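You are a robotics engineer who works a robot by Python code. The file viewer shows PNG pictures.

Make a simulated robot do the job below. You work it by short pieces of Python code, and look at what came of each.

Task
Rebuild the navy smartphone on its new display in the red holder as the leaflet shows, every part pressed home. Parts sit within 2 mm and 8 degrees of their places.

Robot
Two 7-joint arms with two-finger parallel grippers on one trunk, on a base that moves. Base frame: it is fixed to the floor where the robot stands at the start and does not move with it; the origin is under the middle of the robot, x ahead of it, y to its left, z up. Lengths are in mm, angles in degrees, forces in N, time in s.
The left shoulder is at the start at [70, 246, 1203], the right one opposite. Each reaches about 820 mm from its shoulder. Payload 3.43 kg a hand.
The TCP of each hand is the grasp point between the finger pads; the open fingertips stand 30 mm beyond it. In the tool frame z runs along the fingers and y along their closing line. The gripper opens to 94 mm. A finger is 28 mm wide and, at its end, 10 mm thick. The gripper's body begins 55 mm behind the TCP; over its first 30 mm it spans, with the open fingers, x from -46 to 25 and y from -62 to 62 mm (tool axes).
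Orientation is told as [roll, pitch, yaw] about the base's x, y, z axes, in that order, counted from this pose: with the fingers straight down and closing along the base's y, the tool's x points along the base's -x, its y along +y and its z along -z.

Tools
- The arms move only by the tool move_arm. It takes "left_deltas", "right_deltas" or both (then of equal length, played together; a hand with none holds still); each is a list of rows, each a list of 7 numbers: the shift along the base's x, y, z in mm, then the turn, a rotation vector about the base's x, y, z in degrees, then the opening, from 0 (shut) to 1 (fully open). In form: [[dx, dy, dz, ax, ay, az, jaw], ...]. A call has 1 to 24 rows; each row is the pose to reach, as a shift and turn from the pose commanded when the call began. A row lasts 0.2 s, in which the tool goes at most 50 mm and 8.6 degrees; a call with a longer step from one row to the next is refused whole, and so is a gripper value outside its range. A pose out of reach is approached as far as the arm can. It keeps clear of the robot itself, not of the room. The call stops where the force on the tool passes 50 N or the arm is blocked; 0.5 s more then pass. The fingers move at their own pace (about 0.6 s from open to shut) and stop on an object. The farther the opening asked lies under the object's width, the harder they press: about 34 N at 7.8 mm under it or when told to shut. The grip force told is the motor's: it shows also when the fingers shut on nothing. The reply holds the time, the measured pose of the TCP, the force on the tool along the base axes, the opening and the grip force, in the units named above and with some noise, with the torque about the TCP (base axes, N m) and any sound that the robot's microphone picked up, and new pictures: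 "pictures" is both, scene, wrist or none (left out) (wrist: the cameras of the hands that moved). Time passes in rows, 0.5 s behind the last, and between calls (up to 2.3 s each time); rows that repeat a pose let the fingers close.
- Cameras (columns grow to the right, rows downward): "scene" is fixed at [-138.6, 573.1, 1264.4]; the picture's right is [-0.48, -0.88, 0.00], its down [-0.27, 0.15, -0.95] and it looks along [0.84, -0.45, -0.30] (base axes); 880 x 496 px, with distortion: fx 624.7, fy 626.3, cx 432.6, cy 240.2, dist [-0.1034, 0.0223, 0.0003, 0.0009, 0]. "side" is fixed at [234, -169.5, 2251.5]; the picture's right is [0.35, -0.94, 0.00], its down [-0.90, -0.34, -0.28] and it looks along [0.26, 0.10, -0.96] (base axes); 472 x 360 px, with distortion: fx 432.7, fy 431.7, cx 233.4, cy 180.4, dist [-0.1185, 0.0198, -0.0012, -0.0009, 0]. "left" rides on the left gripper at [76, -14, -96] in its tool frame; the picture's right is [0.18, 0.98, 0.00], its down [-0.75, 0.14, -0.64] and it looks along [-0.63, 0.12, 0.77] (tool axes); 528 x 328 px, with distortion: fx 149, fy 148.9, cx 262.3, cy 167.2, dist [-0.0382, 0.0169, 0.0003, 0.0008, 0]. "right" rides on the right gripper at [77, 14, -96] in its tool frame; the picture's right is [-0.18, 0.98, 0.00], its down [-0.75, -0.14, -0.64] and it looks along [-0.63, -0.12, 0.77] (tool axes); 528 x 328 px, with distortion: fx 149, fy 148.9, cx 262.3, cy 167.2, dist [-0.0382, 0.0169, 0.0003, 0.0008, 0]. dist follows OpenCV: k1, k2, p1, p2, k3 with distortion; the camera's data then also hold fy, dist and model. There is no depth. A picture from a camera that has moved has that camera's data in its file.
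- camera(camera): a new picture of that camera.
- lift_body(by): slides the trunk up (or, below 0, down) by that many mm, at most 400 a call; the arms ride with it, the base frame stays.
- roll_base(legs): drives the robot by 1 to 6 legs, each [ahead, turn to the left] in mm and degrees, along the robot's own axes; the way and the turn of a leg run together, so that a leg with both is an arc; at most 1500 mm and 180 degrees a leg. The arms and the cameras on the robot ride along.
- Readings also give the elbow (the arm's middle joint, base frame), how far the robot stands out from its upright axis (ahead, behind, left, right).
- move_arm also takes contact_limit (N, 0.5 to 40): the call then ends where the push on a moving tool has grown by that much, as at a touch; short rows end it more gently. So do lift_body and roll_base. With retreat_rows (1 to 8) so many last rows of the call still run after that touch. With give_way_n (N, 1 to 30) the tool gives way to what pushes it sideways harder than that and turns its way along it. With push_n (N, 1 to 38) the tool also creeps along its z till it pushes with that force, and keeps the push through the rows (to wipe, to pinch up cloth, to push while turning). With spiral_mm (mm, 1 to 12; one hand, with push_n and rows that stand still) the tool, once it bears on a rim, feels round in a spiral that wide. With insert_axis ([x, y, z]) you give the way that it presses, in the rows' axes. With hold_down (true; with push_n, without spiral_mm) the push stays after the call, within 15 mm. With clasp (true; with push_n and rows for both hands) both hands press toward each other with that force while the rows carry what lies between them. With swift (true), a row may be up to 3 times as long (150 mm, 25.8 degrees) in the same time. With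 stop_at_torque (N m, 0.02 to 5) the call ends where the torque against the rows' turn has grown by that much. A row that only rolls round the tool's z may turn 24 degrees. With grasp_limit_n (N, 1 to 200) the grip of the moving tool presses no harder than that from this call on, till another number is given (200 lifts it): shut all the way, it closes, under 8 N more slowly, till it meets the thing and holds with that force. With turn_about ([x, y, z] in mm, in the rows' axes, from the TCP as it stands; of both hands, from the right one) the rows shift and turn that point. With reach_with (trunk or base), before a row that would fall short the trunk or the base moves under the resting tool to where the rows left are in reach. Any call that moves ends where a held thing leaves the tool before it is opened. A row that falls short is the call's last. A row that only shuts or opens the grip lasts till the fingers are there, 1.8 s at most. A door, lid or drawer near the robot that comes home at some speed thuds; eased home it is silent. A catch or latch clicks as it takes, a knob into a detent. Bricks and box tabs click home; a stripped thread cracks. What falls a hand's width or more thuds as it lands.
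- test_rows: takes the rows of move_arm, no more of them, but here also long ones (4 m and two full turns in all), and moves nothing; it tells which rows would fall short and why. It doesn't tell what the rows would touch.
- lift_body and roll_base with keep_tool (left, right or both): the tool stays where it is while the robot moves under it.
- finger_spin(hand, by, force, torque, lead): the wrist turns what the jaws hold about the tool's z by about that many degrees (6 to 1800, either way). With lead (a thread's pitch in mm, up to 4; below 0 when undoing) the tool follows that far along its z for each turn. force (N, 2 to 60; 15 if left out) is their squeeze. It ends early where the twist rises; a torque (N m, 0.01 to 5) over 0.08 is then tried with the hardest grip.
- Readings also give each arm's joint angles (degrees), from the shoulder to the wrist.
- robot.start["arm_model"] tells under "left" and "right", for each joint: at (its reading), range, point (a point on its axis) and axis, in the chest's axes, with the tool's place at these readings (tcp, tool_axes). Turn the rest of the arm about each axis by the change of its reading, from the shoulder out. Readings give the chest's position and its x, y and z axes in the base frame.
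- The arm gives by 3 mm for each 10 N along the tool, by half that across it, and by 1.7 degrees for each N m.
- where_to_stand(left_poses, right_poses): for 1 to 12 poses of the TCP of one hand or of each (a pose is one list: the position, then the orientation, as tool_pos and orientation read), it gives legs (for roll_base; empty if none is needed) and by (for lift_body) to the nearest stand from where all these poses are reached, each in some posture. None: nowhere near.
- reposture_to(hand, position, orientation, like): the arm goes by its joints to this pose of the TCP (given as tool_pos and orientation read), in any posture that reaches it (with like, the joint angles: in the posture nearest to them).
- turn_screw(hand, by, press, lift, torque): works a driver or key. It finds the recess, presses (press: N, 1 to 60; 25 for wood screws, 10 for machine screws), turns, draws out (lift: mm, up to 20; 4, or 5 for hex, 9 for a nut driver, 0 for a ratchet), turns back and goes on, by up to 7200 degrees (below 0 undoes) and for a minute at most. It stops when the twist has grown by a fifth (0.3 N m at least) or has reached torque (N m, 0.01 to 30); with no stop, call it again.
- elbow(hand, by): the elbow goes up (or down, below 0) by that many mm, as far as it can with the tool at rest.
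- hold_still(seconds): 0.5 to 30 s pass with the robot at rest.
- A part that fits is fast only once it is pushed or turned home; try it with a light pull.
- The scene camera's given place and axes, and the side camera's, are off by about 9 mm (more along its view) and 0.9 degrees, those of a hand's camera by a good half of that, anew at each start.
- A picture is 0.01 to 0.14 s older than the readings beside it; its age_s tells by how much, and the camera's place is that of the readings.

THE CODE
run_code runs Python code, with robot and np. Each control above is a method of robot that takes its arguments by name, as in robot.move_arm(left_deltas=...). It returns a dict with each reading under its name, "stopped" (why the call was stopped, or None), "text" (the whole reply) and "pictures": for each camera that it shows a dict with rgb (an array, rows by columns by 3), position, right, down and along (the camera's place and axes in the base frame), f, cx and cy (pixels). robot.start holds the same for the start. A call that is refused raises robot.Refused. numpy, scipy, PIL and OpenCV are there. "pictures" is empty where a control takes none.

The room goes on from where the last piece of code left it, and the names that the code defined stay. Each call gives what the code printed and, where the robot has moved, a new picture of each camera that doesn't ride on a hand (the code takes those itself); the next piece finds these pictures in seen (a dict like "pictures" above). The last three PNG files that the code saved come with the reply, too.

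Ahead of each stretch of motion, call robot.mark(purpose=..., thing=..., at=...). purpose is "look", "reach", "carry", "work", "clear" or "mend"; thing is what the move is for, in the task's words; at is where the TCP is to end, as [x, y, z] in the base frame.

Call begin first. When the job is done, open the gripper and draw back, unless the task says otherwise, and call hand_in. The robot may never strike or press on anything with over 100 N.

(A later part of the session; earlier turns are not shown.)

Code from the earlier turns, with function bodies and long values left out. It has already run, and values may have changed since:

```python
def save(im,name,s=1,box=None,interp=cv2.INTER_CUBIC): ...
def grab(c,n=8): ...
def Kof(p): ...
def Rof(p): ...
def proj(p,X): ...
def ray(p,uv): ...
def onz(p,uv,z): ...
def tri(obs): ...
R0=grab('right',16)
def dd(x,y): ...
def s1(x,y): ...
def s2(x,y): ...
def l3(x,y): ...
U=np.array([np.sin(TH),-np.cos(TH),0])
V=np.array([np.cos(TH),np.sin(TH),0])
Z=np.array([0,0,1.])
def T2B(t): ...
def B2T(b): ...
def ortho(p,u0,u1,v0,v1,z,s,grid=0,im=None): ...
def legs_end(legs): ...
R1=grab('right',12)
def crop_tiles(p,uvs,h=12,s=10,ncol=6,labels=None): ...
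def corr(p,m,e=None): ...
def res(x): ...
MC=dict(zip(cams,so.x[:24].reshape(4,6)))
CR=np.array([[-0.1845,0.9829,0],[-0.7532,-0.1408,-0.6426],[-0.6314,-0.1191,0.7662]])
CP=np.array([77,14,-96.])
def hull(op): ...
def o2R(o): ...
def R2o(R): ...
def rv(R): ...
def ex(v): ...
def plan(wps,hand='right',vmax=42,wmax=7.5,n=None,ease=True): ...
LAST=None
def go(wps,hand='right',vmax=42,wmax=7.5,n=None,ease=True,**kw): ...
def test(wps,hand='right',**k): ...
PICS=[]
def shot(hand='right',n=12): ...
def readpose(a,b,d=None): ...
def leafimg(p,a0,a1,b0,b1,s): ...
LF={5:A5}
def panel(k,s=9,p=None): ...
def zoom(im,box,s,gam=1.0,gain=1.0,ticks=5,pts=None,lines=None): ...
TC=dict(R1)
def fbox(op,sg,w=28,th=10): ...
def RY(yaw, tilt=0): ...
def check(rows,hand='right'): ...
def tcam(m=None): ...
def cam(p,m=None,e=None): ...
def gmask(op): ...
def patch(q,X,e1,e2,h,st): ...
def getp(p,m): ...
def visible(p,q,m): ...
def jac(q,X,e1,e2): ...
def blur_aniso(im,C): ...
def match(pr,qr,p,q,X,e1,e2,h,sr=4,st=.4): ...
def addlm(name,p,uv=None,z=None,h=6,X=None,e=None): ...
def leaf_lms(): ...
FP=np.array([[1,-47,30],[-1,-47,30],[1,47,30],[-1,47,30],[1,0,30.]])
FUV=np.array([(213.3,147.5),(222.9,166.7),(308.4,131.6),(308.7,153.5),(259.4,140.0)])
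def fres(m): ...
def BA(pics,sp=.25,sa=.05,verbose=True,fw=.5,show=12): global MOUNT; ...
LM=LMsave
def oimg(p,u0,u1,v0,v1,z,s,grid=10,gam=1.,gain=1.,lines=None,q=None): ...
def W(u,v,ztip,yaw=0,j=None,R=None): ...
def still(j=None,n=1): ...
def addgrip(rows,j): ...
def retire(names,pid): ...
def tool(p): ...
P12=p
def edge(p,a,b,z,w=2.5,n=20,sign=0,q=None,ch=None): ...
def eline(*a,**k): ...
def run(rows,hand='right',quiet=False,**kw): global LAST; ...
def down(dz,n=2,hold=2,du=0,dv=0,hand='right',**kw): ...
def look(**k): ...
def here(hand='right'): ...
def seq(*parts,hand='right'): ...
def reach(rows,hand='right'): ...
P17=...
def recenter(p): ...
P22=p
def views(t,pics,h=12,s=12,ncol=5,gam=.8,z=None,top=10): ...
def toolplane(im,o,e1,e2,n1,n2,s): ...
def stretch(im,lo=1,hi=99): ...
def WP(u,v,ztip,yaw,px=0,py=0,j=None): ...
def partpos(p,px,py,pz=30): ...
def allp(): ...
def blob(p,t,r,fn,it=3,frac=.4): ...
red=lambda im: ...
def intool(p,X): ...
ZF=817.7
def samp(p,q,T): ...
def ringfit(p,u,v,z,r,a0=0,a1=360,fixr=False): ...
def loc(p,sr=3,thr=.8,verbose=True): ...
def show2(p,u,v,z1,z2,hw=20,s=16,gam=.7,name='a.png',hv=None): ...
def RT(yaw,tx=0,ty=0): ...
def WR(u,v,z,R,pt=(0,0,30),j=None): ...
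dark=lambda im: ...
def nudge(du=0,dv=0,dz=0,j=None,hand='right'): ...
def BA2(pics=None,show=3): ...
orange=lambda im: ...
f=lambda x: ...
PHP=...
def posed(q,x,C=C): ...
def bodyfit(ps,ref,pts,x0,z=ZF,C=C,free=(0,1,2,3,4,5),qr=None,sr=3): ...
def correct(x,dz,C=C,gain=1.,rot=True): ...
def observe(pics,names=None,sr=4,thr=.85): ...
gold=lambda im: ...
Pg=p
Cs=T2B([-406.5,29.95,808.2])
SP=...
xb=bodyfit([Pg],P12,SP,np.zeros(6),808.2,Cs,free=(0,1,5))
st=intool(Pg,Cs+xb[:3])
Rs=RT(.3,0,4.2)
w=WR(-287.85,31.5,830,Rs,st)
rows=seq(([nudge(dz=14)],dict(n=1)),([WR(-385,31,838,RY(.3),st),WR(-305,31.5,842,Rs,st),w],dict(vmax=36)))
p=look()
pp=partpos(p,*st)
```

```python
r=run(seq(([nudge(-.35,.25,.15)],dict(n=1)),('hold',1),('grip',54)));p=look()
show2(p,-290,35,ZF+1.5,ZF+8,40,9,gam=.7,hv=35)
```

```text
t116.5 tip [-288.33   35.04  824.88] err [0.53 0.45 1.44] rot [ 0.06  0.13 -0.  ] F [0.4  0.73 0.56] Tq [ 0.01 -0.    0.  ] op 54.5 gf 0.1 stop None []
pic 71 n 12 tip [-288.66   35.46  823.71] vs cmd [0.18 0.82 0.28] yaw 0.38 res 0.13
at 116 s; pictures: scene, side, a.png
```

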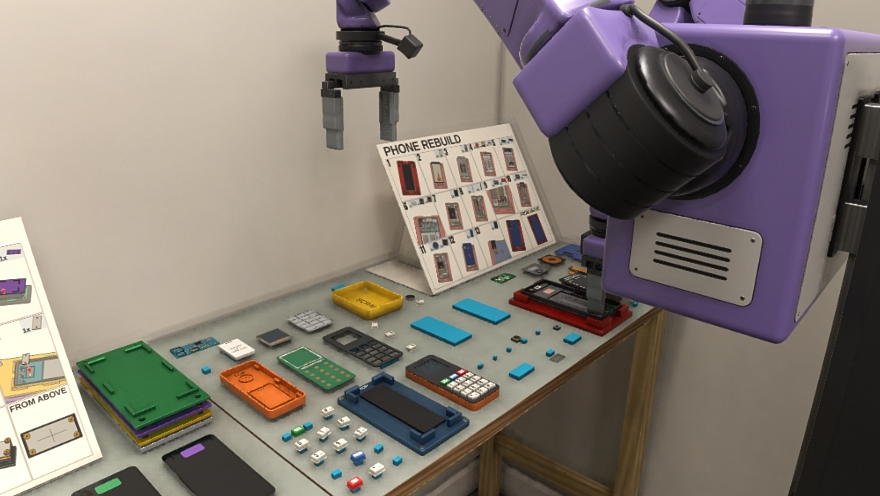

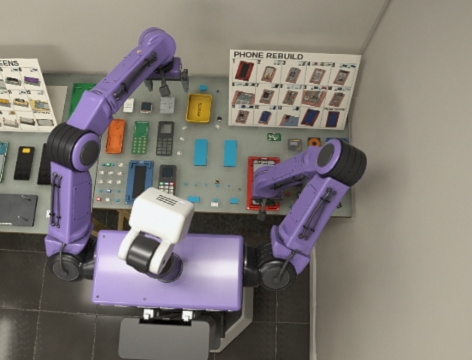

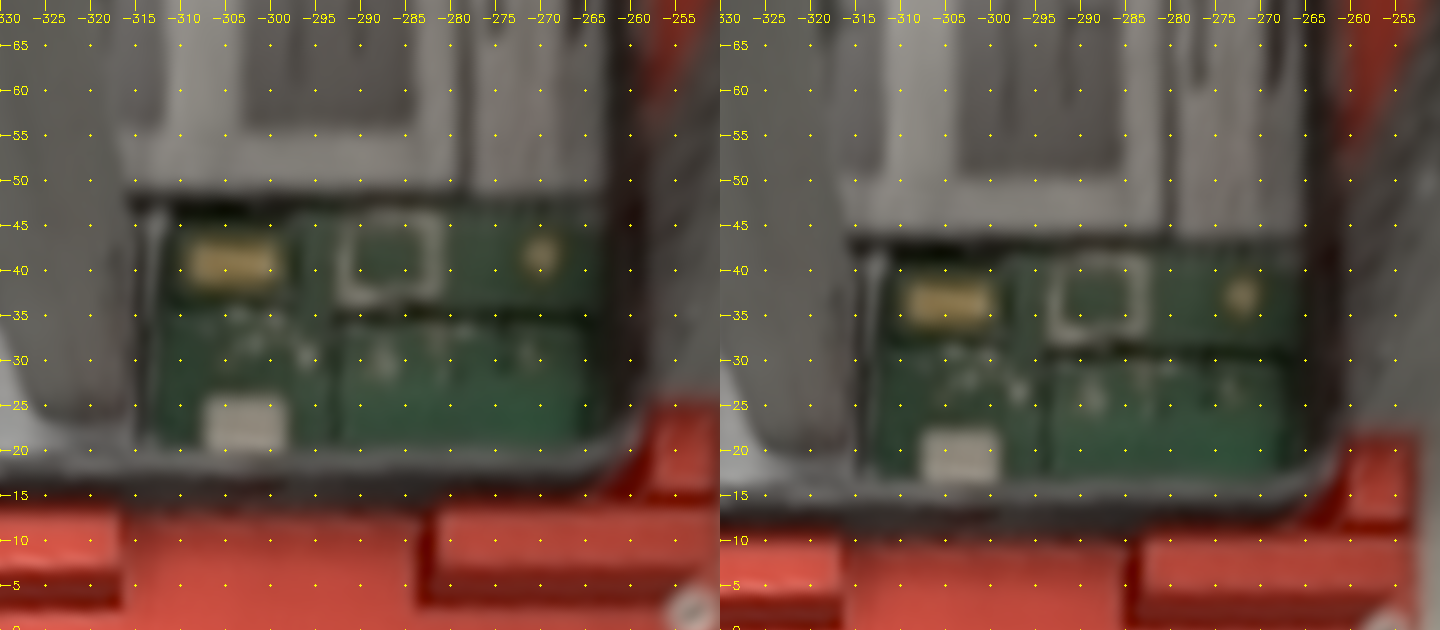

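```python
x0=np.r_[U*118.65+V*2.15+Z*11,0,0,0];xb=bodyfit([p],P12,SP,x0,808.2,Cs,free=(0,1,2,5));print(B2T(Cs+xb[:3]))
Rp=RT(.4,10);pt=(12.5,0,30)
robot.mark(purpose='work',thing='green sub-board',at=WR(-288,29,820,Rp,pt)[0].tolist())
r=run(seq(([nudge(dz=9)],dict(n=1)),([WR(-288,28.5,830,Rp,pt,20)],dict(n=3)),('grip',0),([WR(-288,28.5,816.5,Rp,pt)],dict(n=4)),('hold',2)),grasp_limit_n=200);p=look();print(partpos(p,*pt))
```

```text
body n 5 shift [118.93   2.54  10.27] rot [ 0.    0.   -0.19] res 0.11
[-287.57   32.49  818.47]
t119.3 tip [-288.75   40.88  820.65] err [-0.85  0.12  1.99] rot [-0.41 -0.03  0.23] F [0.54 0.23 7.45] Tq [-0.08  0.02  0.01] op 0.0 gf 23.4 stop None []
pic 72 n 10 tip [-288.24   41.76  821.62] vs cmd [-0.33  0.99  2.96] yaw 0.65 res 0.15
[-288.1    29.45  819.47]
at 119 s; pictures: scene, side
```

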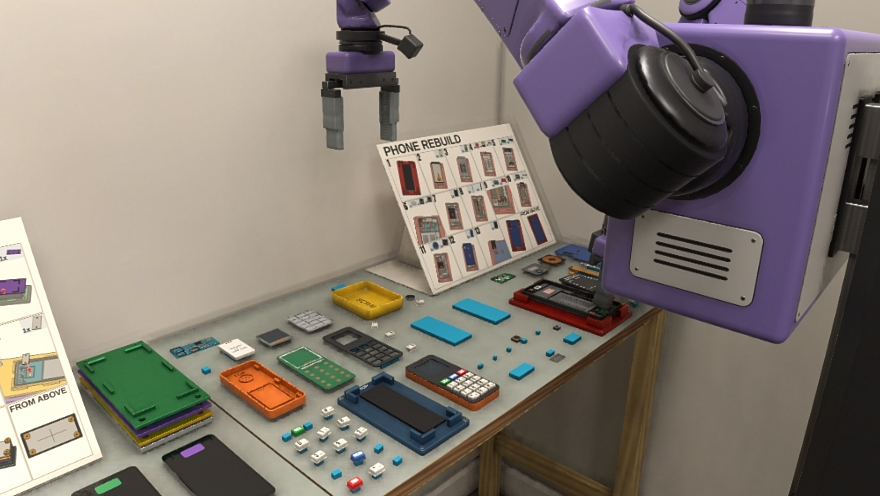

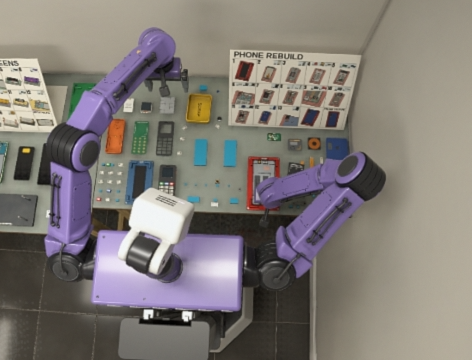

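```python
r=down(2.6);p=look();print(partpos(p,*pt),'elbow',B2T(r['right_elbow']),r['right_joint angles'])
L2=grab('left',16);L2['cam']='left'
q=corr(L2,MC['left']);save(L2['rgb'],'l.png',3)
save(np.hstack([ortho(q,-900,-740,380,500,801,6,20),ortho(cam(P17),-900,-740,380,500,801,5,20).repeat(1,0)[:600].copy() if False else ortho(cam(P17),-900,-740,380,500,801,6,20)]),'a.png')
print(B2T(L2['position']))
```

```text
t120.2 tip [-288.93   40.92  820.37] err [-0.98  0.06  4.29] rot [-0.25 -0.19  0.25] F [ 2.86  0.68 16.66] Tq [-0.08 -0.06  0.02] op 0.0 gf 23.3 stop None []
pic 73 n 10 tip [-288.16   41.83  821.31] vs cmd [-0.26  1.01  5.23] yaw 0.68 res 0.21
[-288.01   29.52  819.13] elbow [-116.21  -25.33 1324.1 ] [129.1, 39.4, 8.1, 138.9, -120.3, -40.4, 114.2]
[-592.85  216.07 1235.6 ]
at 120 s; pictures: scene, side, l.png, a.png
```

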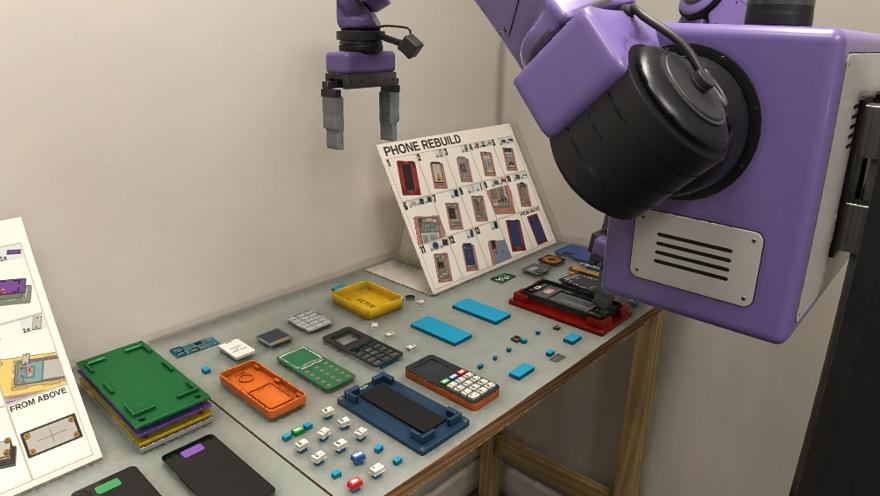

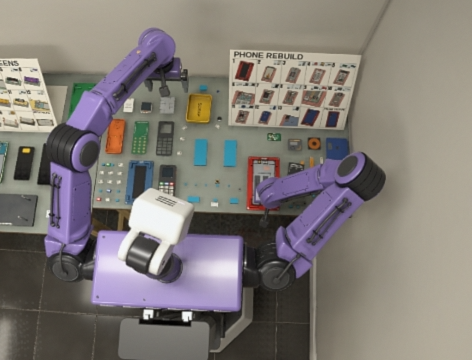

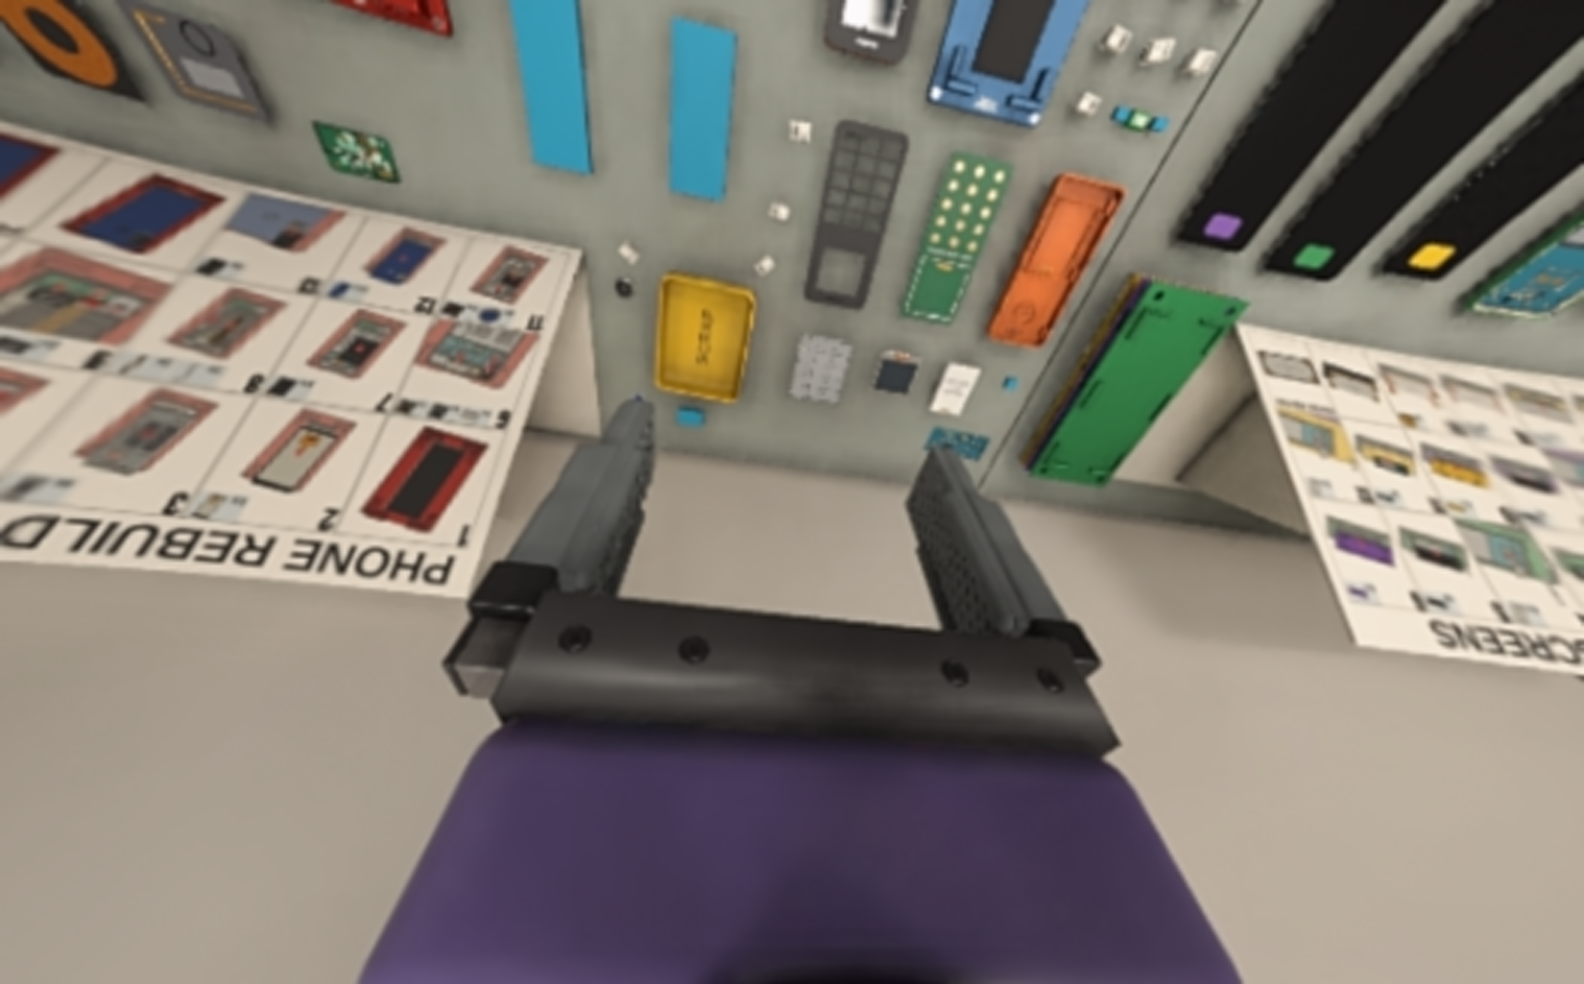

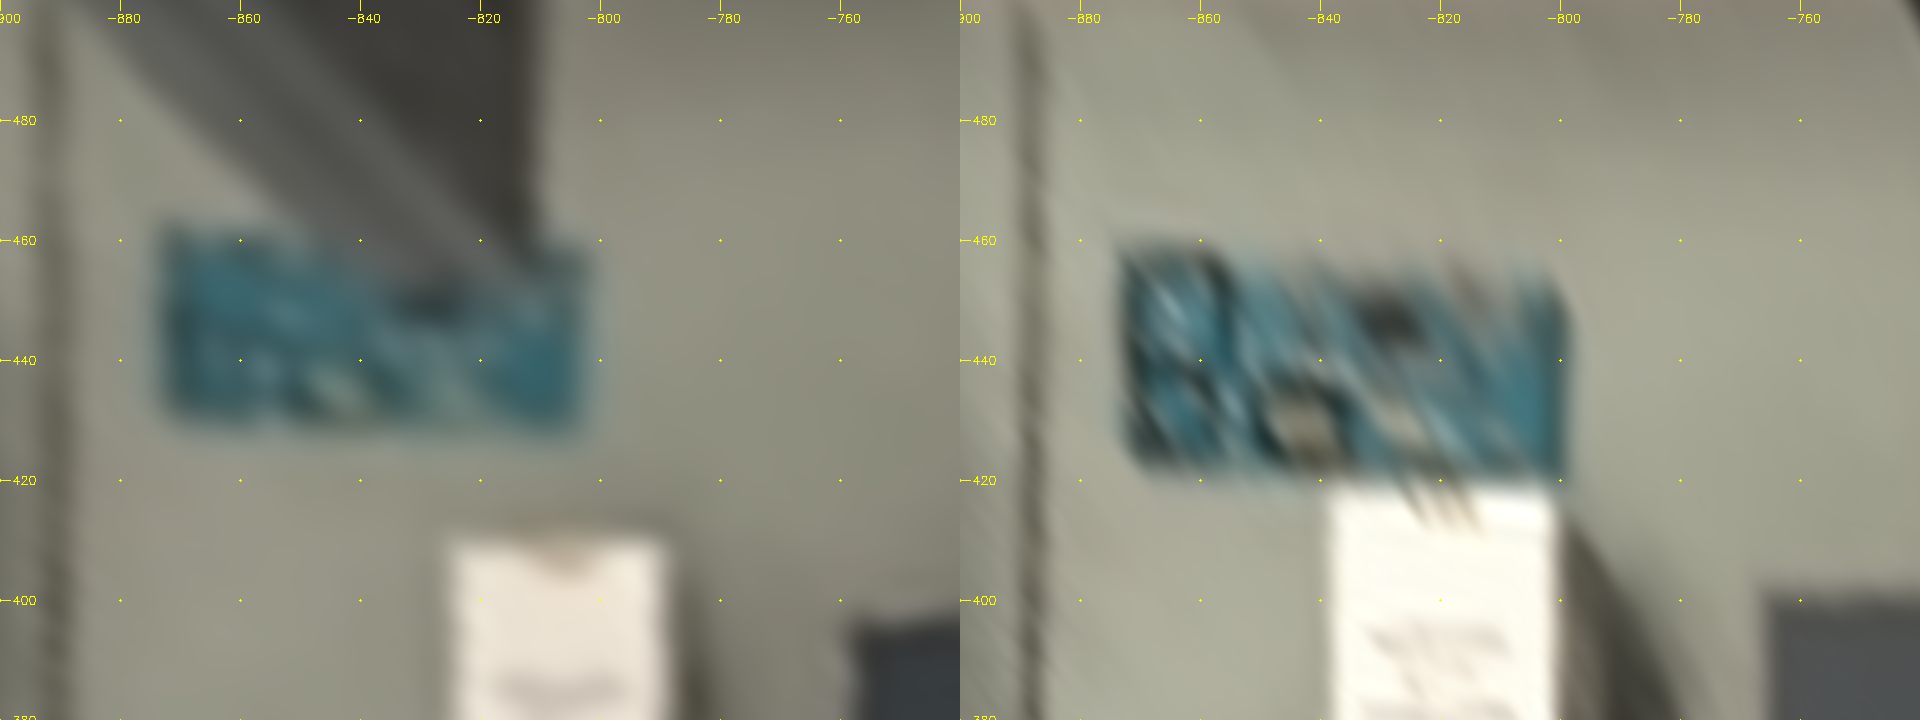

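```python
robot.mark(purpose='clear',thing='green sub-board',at=T2B([-288,80,900]).tolist())
r=run(seq(([nudge(dz=6)],dict(n=1)),([nudge(dz=16)],dict(n=1)),([W(-290,95,865,.4,40)],dict(n=3))));p=look();P74=p
xb=bodyfit([p],P12,SP,xb,808.2,Cs,free=(0,1,2,5));print(B2T(Cs+xb[:3]));x1=bodyfit([p],P22,PHP,np.zeros(6),free=(0,1,2,5))
save(oimg(p,-360,-240,-5,120,ZF+1,9,gam=.8),'a.png')
r=robot.elbow(hand='right',by=90);print(B2T(r['right_elbow']),r['right_joint angles'],B2T(r['right_tool_pos']),r['stopped'],r['text'][-300:])
print(robot.where_to_stand(left_poses=[[*T2B([-836,432,830]),0,0,15],[*T2B([-299,140,860]),0,0,18]])['text'])
```

```text
t121.9 tip [-291.78   96.1   865.3 ] err [-1.89  1.1   0.3 ] rot [-0.19 -0.06  0.1 ] F [ 0.6  -0.41  0.  ] Tq [-0.02  0.02 -0.01] op 39.4 gf 0.1 stop None []
pic 74 n 20 tip [-291.46   96.17  865.41] vs cmd [-1.57  1.15  0.41] yaw 0.50 res 0.06
body n 6 shift [119.03   1.81   9.86] rot [ 0.  0. -0.] res 0.04
[-287.47   31.76  818.06]
body n 11 shift [ 0.17  0.08 -0.06] rot [0.   0.   0.02] res 0.06
[-254.62  -10.53 1403.  ] [139.7, 8.4, 2.2, 126.7, -27.9, -17.4, 31.7] [-291.86   95.88  895.2 ] None each, approached as far as the arm can: row 1
trunk travel left (down, up): [-783.0, 57.0]
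robot x, y, heading: [202.1, -33.1, 18.4]
stands out: [644.0, 272.0, 309.0, 341.0]
chest position: [202.2, -32.4, 1202.4]
chest axes: [[0.9499, 0.3127, -0.0002], [-0.3127, 0.9499, -0.0005], [0.0, 0.0005, 1.0]]
legs: [[0.0, -18.4], [237.2, 0.0], [0.0, 18.4]]
by: 0.0
at 123 s; pictures: scene, side, a.png
```

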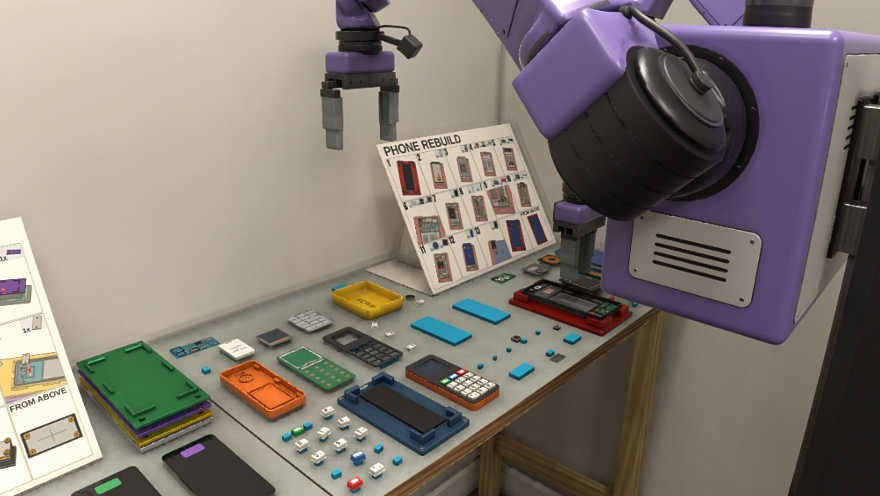

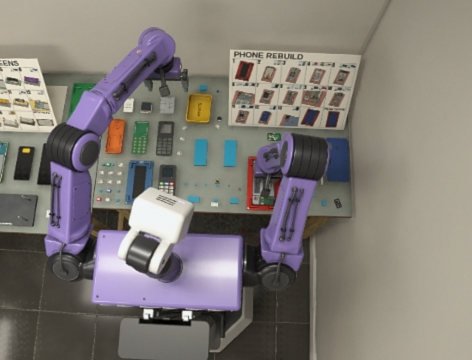

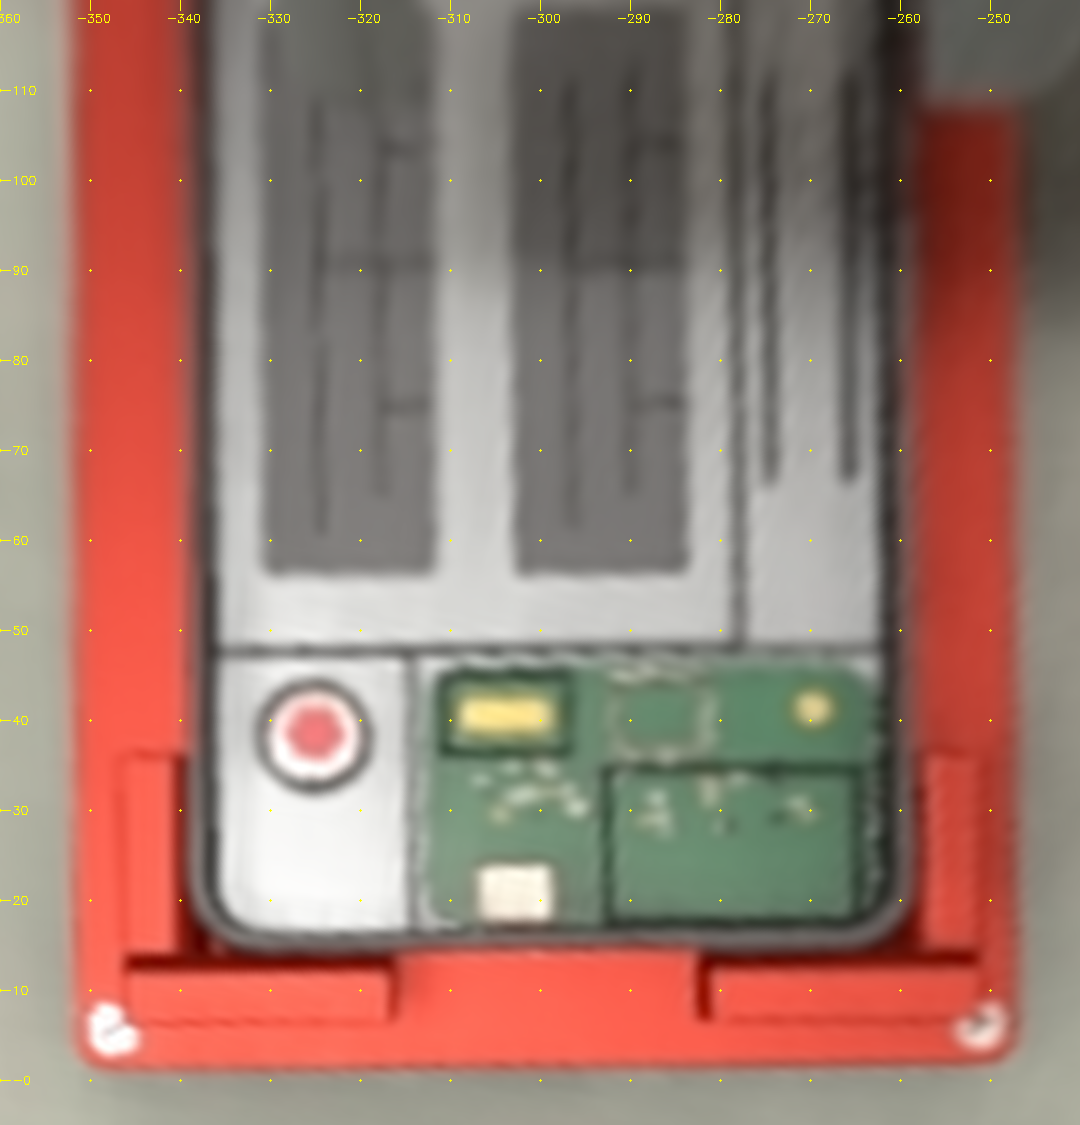

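```python
Sx=grab('scene',6);Dx=grab('side',6);Lx=grab('left',8)
save(Sx['rgb'],'a.png',1.6);save(Dx['rgb'],'b.png',2.5);save(Lx['rgb'],'c.png',2.5)
print(TC.keys(),CP,CR)
print(LAST['text'])
```

```text
dict_keys(['position', 'right', 'down', 'along', 'f', 'cx', 'cy', 'fy', 'dist', 'model', 'age_s', 'rgb', '_sd', 'cam']) [ 77.  14. -96.] [[-0.18  0.98  0.  ]
 [-0.75 -0.14 -0.64]
 [-0.63 -0.12  0.77]]
time_s: 121.9
left_tool_pos: [737.6, 207.1, 1139.2]
left_orientation: [-0.1, 0.1, 18.2]
left_contact_force: [0.6, 0.2, -1.3]
left_ft_torque: [-0.03, -0.02, -0.01]
left_opening: 94.2
left_grip_force: 0.1
left_joint angles: [136.7, -5.8, 25.8, 64.6, 11.9, -88.1, 52.7]
left_elbow: [411.1, 249.8, 1392.2]
right_tool_pos: [646.2, -151.7, 895.3]
right_orientation: [-0.2, 0.0, 18.5]
right_contact_force: [-0.2, -0.7, 0.0]
right_ft_torque: [0.01, 0.02, -0.01]
right_opening: 39.4
right_grip_force: 0.1
right_joint angles: [136.9, 30.7, 11.4, 126.7, -64.3, -36.7, 67.0]
right_elbow: [571.8, -321.2, 1370.2]
right joints allow a turn about the tool's z of: [210.0, -250.0]
trunk travel left (down, up): [-783.0, 57.0]
robot x, y, heading: [202.1, -33.1, 18.4]
stands out: [644.0, 272.0, 309.0, 462.0]
chest position: [202.2, -32.3, 1202.2]
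chest axes: [[0.9499, 0.3127, -0.0003], [-0.3127, 0.9499, -0.0006], [0.0001, 0.0006, 1.0]]
at 123 s; pictures: a.png, b.png, c.png
```

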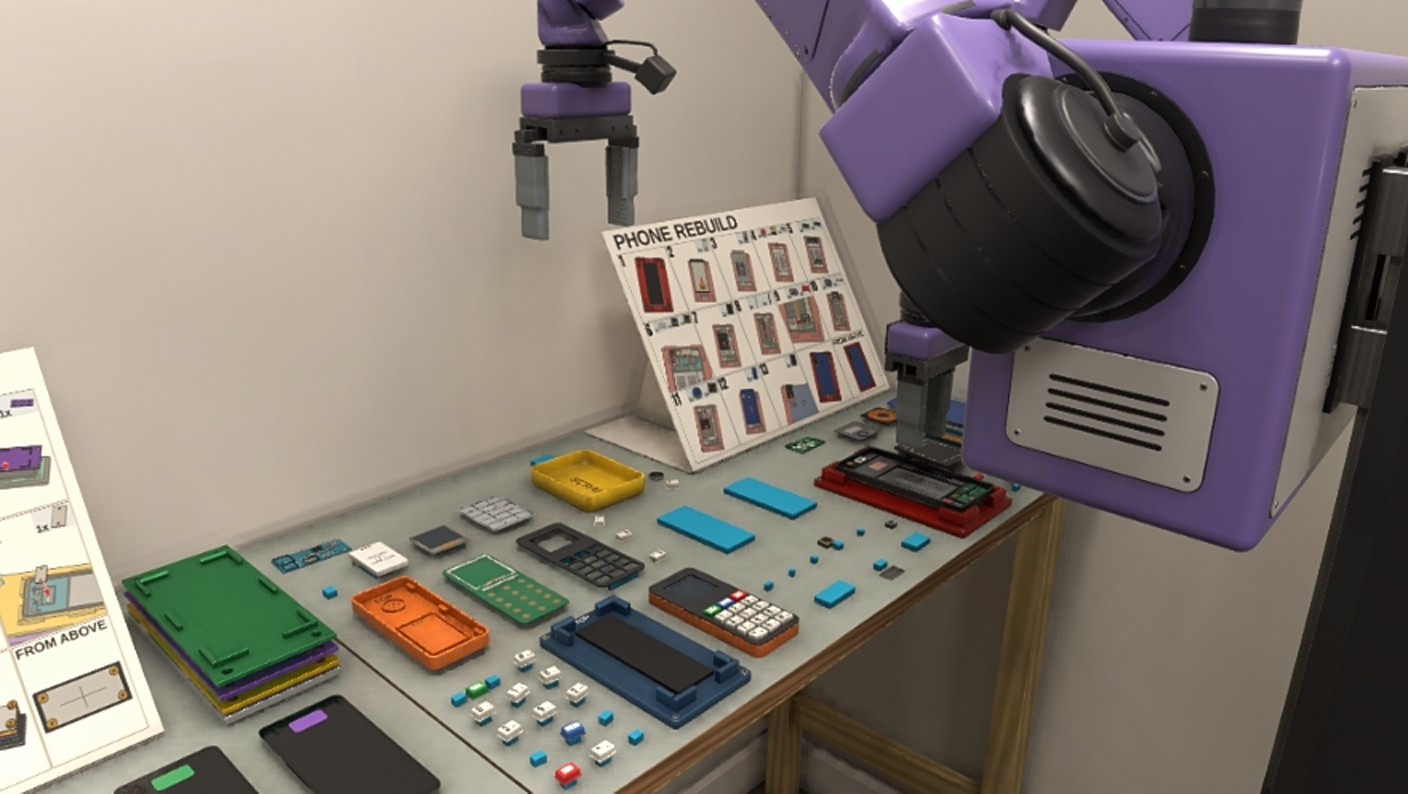

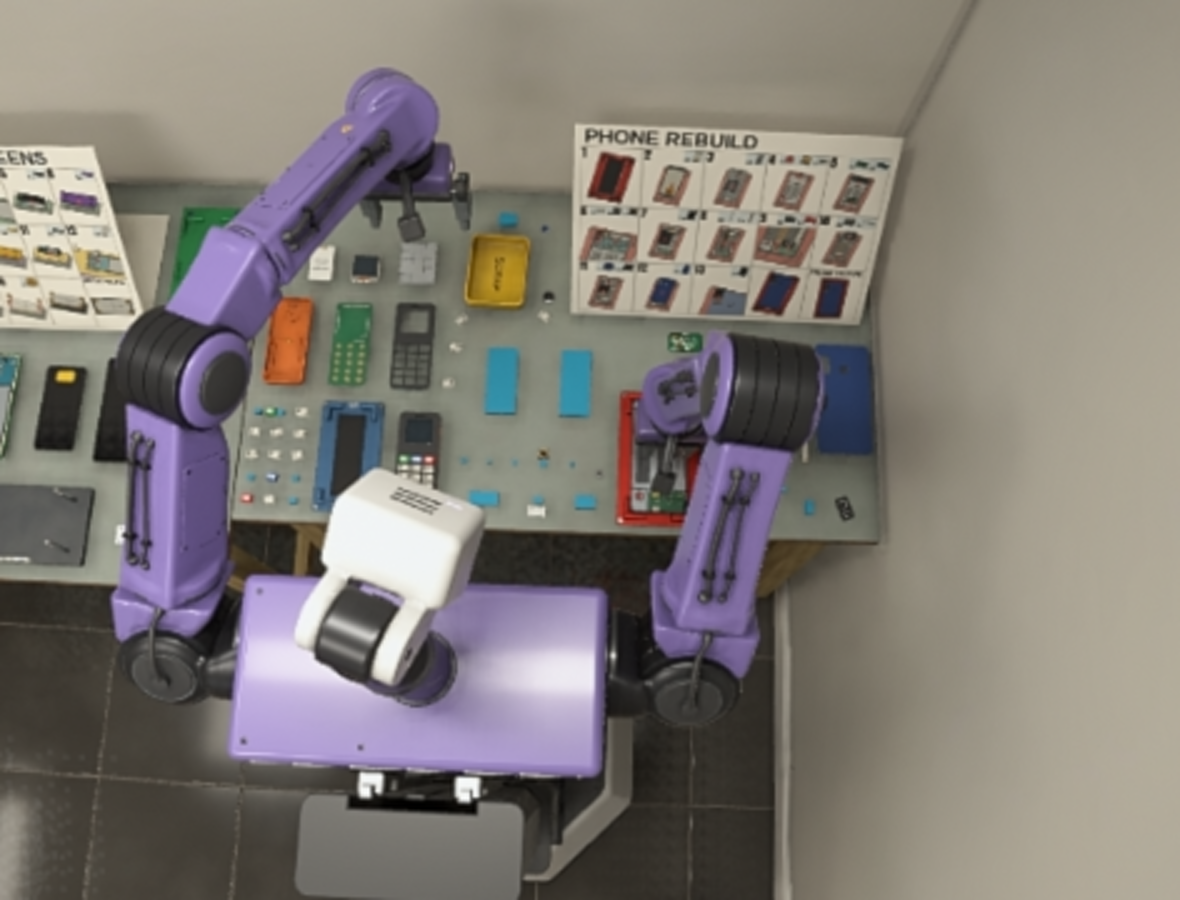

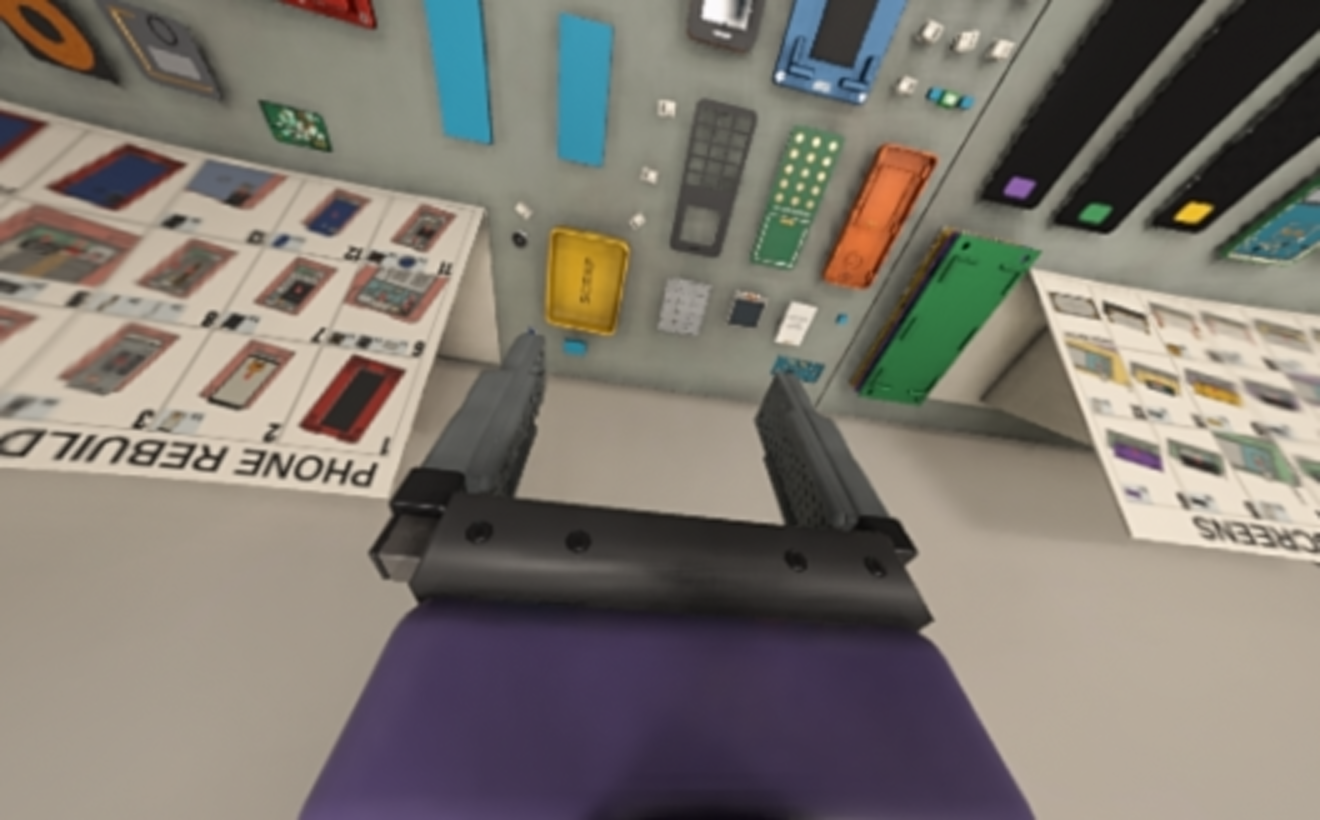

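```python
print(LF.keys())
save(np.hstack([panel(5,8),panel(6,8)]),'a.png');save(np.hstack([panel(7,8),panel(8,8)]),'b.png');save(np.hstack([panel(9,8),panel(10,8)]),'c.png')
```

```text
dict_keys([5, 4, 10, 9, 8, 7, 6, 11, 12, 13])
at 123 s; pictures: a.png, b.png, c.png
```

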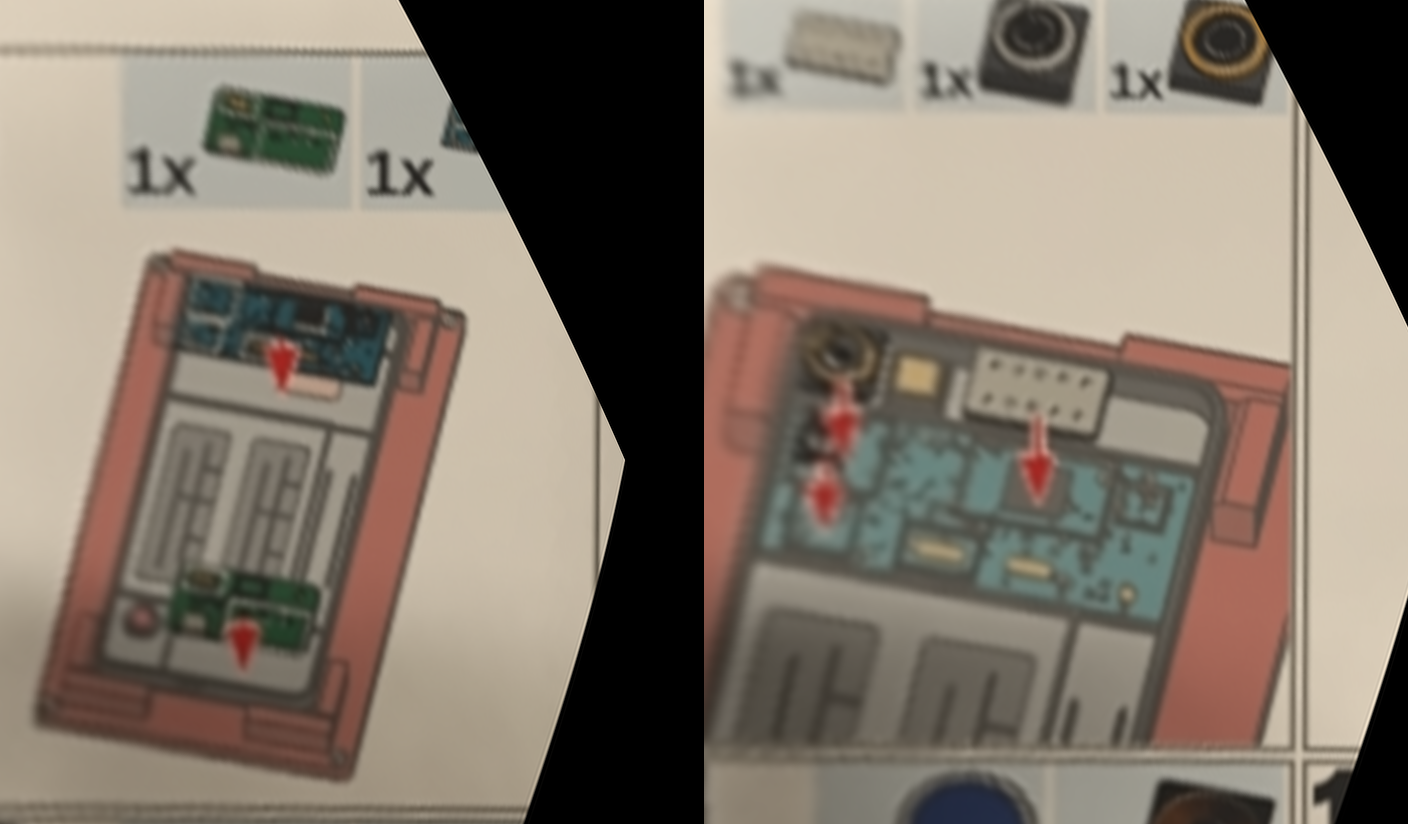

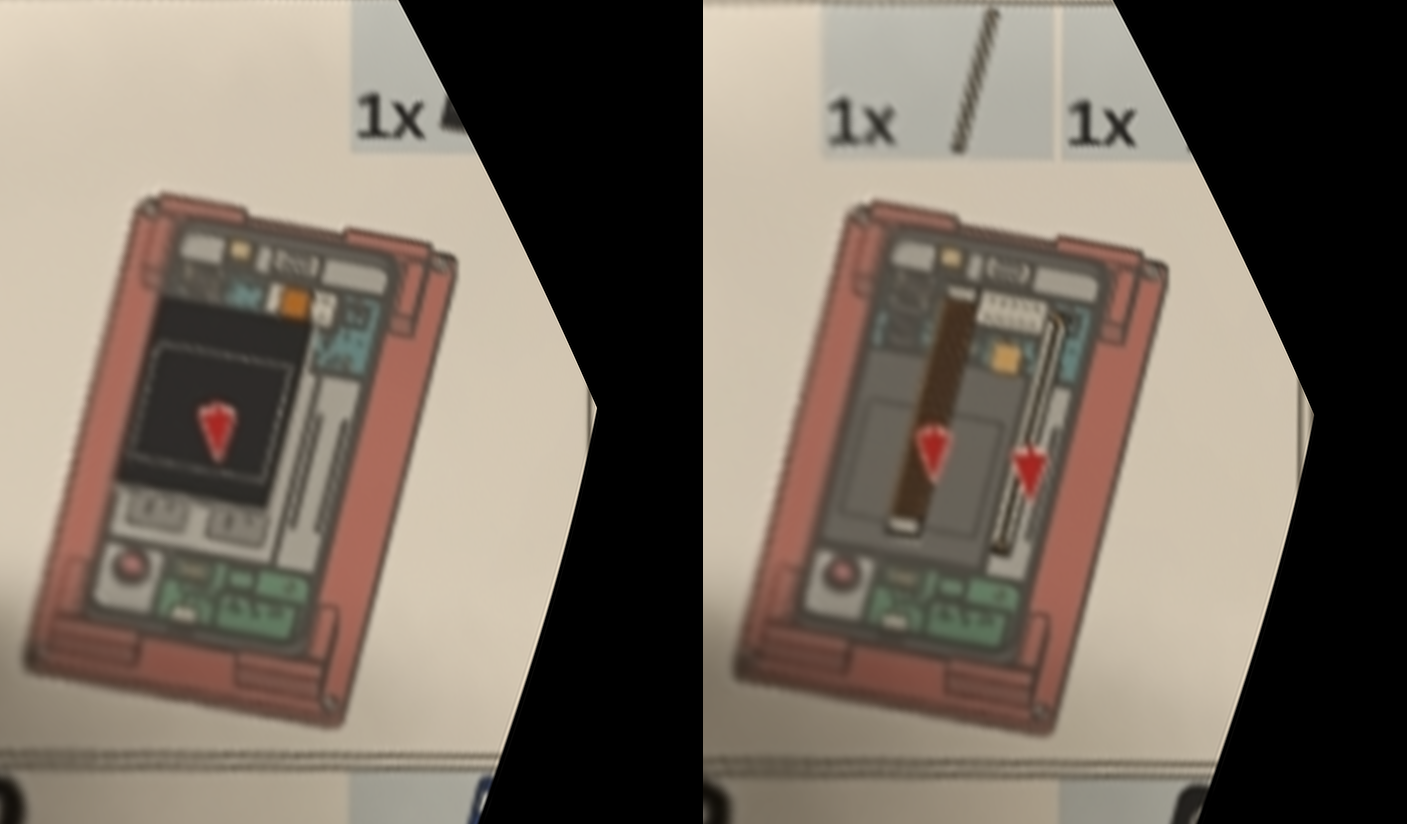

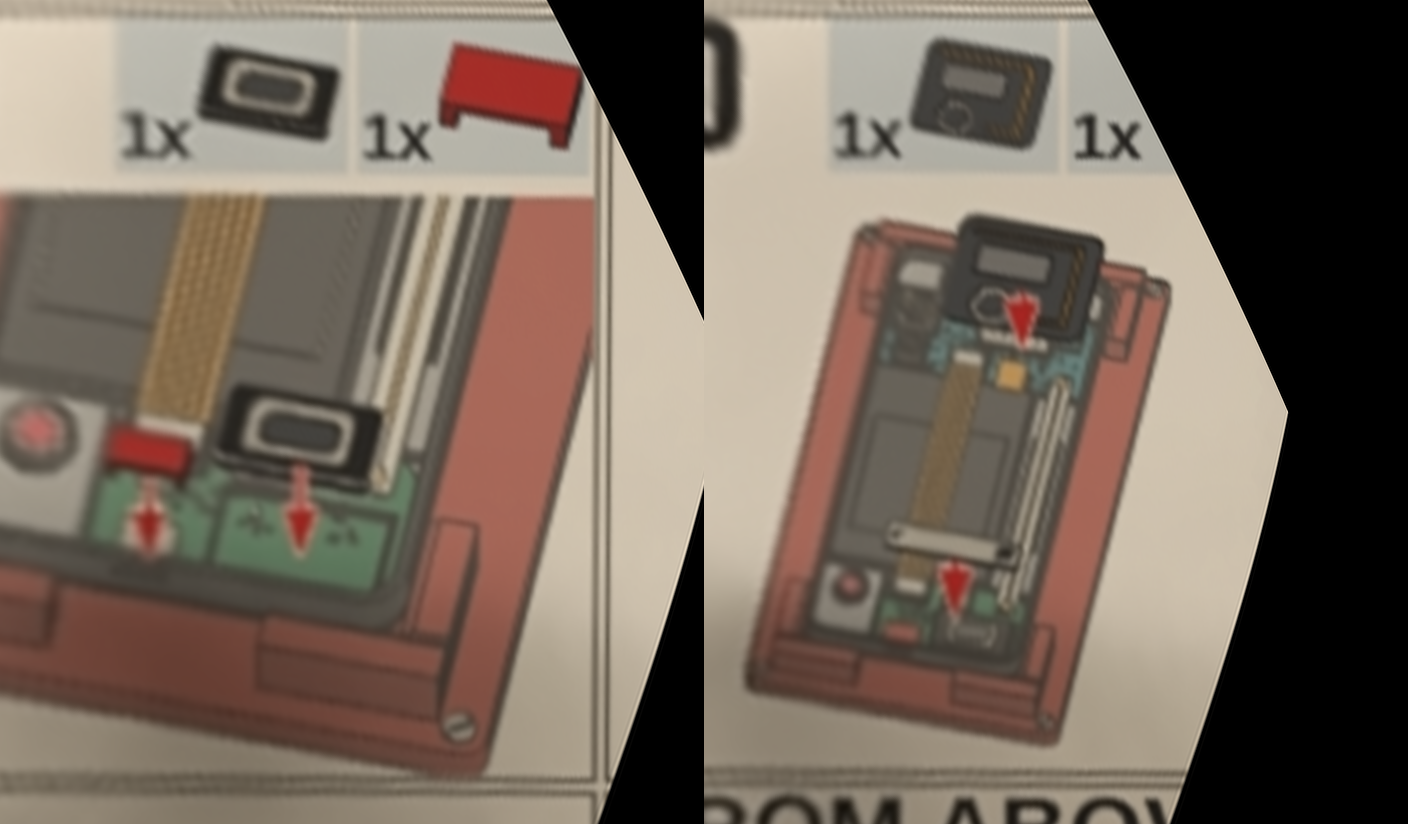

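```python
print(FP,FUV)
Lx=shot('left',16);PICS.pop();Lx['id']=-5
print(Lx['cp'],Lx['position'],R2o(Lx['cR']),Lx['mp'])
# nominal left mount
Rt=o2R([0,0,18.25]);print((Lx['position']-Lx['cp'])@Rt,np.round(Rof(Lx)@Rt,4));print(np.round(Rof(TC),4),TC['position'])
print(R1['op'],R0.get('op'))
save(np.vstack([zoom(R1['rgb'],(130,110,430,300),4,.6),zoom(Lx['rgb'],(130,110,430,300),4,.6)]),'a.png')
print({n:(np.round(B2T(l['X']),1).tolist(),len(l['obs']),l['t1']) for n,l in LM.items() if not n.startswith('lf')})
```

```text
[[  1. -47.  30.]
 [ -1. -47.  30.]
 [  1.  47.  30.]
 [ -1.  47.  30.]
 [  1.   0.  30.]] [[213.3 147.5]
 [222.9 166.7]
 [308.4 131.6]
 [308.7 153.5]
 [259.4 140. ]]
[ 737.   207.4 1138.8] [ 668.1  171.  1235.3] [ 0.    0.   18.25] [ 737.6  207.1 1139.2]
[ 76.83 -12.99 -96.5 ] [[ 0.18  0.98 -0.  ]
 [-0.75  0.14 -0.64]
 [-0.63  0.12  0.77]]
[[-0.18  0.98  0.  ]
 [-0.75 -0.14 -0.64]
 [-0.63 -0.12  0.77]] [ 77.  14. -96.]
94 94
{'slot': ([-415.2, 147.0, 808.9], 3, 10), 'flexend': ([-415.1, 184.0, 808.9], 5, 10), 'sBL': ([-453.9, 129.6, 808.3], 4, 10), 'sBR': ([-383.7, 130.3, 808.6], 5, 10), 'sTL': ([-456.2, 271.7, 808.6], 5, 10), 'sTR': ([-384.6, 272.2, 808.4], 3, 10), 'flexsh': ([-415.3, 164.1, 808.8], 5, 10), 'ring': ([-551.5, 143.7, 808.7], 5, 17), 'tapeA': ([-547.9, 196.9, 807.5], 4, 17), 'tapeB': ([-519.9, 196.8, 807.6], 3, 17), 'TOP': ([-297.0, 186.9, 807.5], 3, 1000000000.0), 'screwTL': ([-349.8, 188.8, 807.5], 15, 1000000000.0), 'pink': ([-512.8, 255.0, 808.2], 2, 17), 'coilc': ([-119.1, 251.1, 808.2], 4, 1000000000.0), 'lab': ([-193.2, 248.8, 808.0], 7, 1000000000.0), 'fring': ([-199.5, 230.2, 808.5], 6, 1000000000.0), 'oldb': ([-259.9, 272.8, 801.8], 13, 1000000000.0), 'screwTR': ([-247.7, 188.0, 809.9], 6, 1000000000.0), 'spk': ([-461.2, 332.5, 803.7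], 2, 1000000000.0), 'subA': ([-422.2, 38.7, 808.8], 28, 66), 'subB': ([-397.0, 37.9, 808.8], 17, 66), 'cam2': ([-379.9, 70.3, 805.6], 45, 1000000000.0), 'cam1': ([-458.4, 94.8, 805.3], 36, 1000000000.0), 'lsp': ([-168.7, 58.8, 810.8], 39, 1000000000.0), 'brk': ([-156.3, 29.7, 805.8], 29, 1000000000.0), 'cap': ([-213.3, 59.2, 806.0], 35, 1000000000.0), 'blk1': ([-420.5, 83.3, 802.7], 40, 1000000000.0), 'blk2': ([-122.8, 59.4, 803.2], 35, 1000000000.0), 'blk3': ([-201.8, 17.1, 804.8], 16, 1000000000.0), 'blk4': ([-178.1, 16.9, 805.1], 22, 1000000000.0), 'cBL': ([-351.8, 4.3, 808.5], 18, 1000000000.0), 'cBR': ([-246.9, 4.0, 808.5], 15, 1000000000.0), 'motorT': ([-507.5, 97.0, 801.9], 1, 23), 'cam1b': ([-460.4, 95.7, 805.3], 40, 1000000000.0), 'key4': ([-600.3, 195.0, 805.9], 17, 1000000000.0), 'slit': ([-633.5, 141.7, 815.0], 1, 1000000000.0), 'fpad': ([-735.6, 256.6, 808.8], 2, 1000000000.0), 'scrB': ([-694.6, 156.5, 806.7], 13, 1000000000.0), 'Fring': ([-325.7, 38.8, 816.2], 2, 28), 'FtA': ([-321.4, 91.4, 817.7], 16, 1000000000.0), 'FtB': ([-293.6, 91.5, 817.6], 25, 1000000000.0), 'FtAb': ([-321.5, 57.2, 817.7], 1, 1000000000.0), 'FtBb': ([-293.5, 57.9, 817.6], 2, 1000000000.0), 'Fpink': ([-289.7, 148.3, 817.7], 3, 1000000000.0), 'FtT': ([-306.5, 119.2, 817.8], 28, 1000000000.0), 'bA': ([-569.4, 82.0, 804.2], 8, 1000000000.0), 'bB': ([-499.1, 83.6, 802.9], 6, 1000000000.0), 'bC1': ([-557.7, 37.2, 805.8], 11, 1000000000.0), 'bC2': ([-520.5, 37.3, 805.6], 11, 1000000000.0), 'bC3': ([-520.5, 21.6, 806.0], 5, 1000000000.0), 'bD': ([-463.8, 29.5, 806.0], 9, 1000000000.0), 'shield': ([-465.0, 14.6, 801.9], 5, 1000000000.0), 'earT': ([-566.3, 66.5, 803.1], 6, 36), 'fcam': ([-534.6, 83.2, 808.2], 4, 48), 'k3': ([-618.1, 64.5, 816.0], 14, 1000000000.0), 'k9': ([-617.6, 39.5, 815.9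], 13, 1000000000.0), 'kred': ([-616.7, 77.8, 816.1], 13, 1000000000.0), 'kgr': ([-651.5, 76.9, 815.9], 12, 1000000000.0), 'hsc': ([-349.9, 5.1, 808.5], 36, 1000000000.0), 'Fhole': ([-316.7, 170.0, 817.8], 8, 1000000000.0), 'Fslot': ([-297.0, 169.5, 818.8], 8, 1000000000.0), 'FtAt': ([-314.6, 119.4, 818.0], 34, 1000000000.0), 'FtBt': ([-286.7, 119.4, 817.7], 39, 1000000000.0), 'hsc2': ([-350.5, 5.0, 808.3], 36, 1000000000.0), 'hscT': ([-350.2, 187.6, 808.0], 16, 1000000000.0), 'subC': ([-388.5, 39.3, 808.5], 11, 66), 'subD': ([-422.3, 38.4, 808.2], 8, 66), 'subE': ([-405.9, 38.5, 809.4], 6, 66), 'cam2b': ([-381.3, 71.0, 805.7], 53, 1000000000.0), 'dblk': ([-400.2, 155.6, 803.0], 10, 1000000000.0)}
at 123 s; pictures: a.png
```

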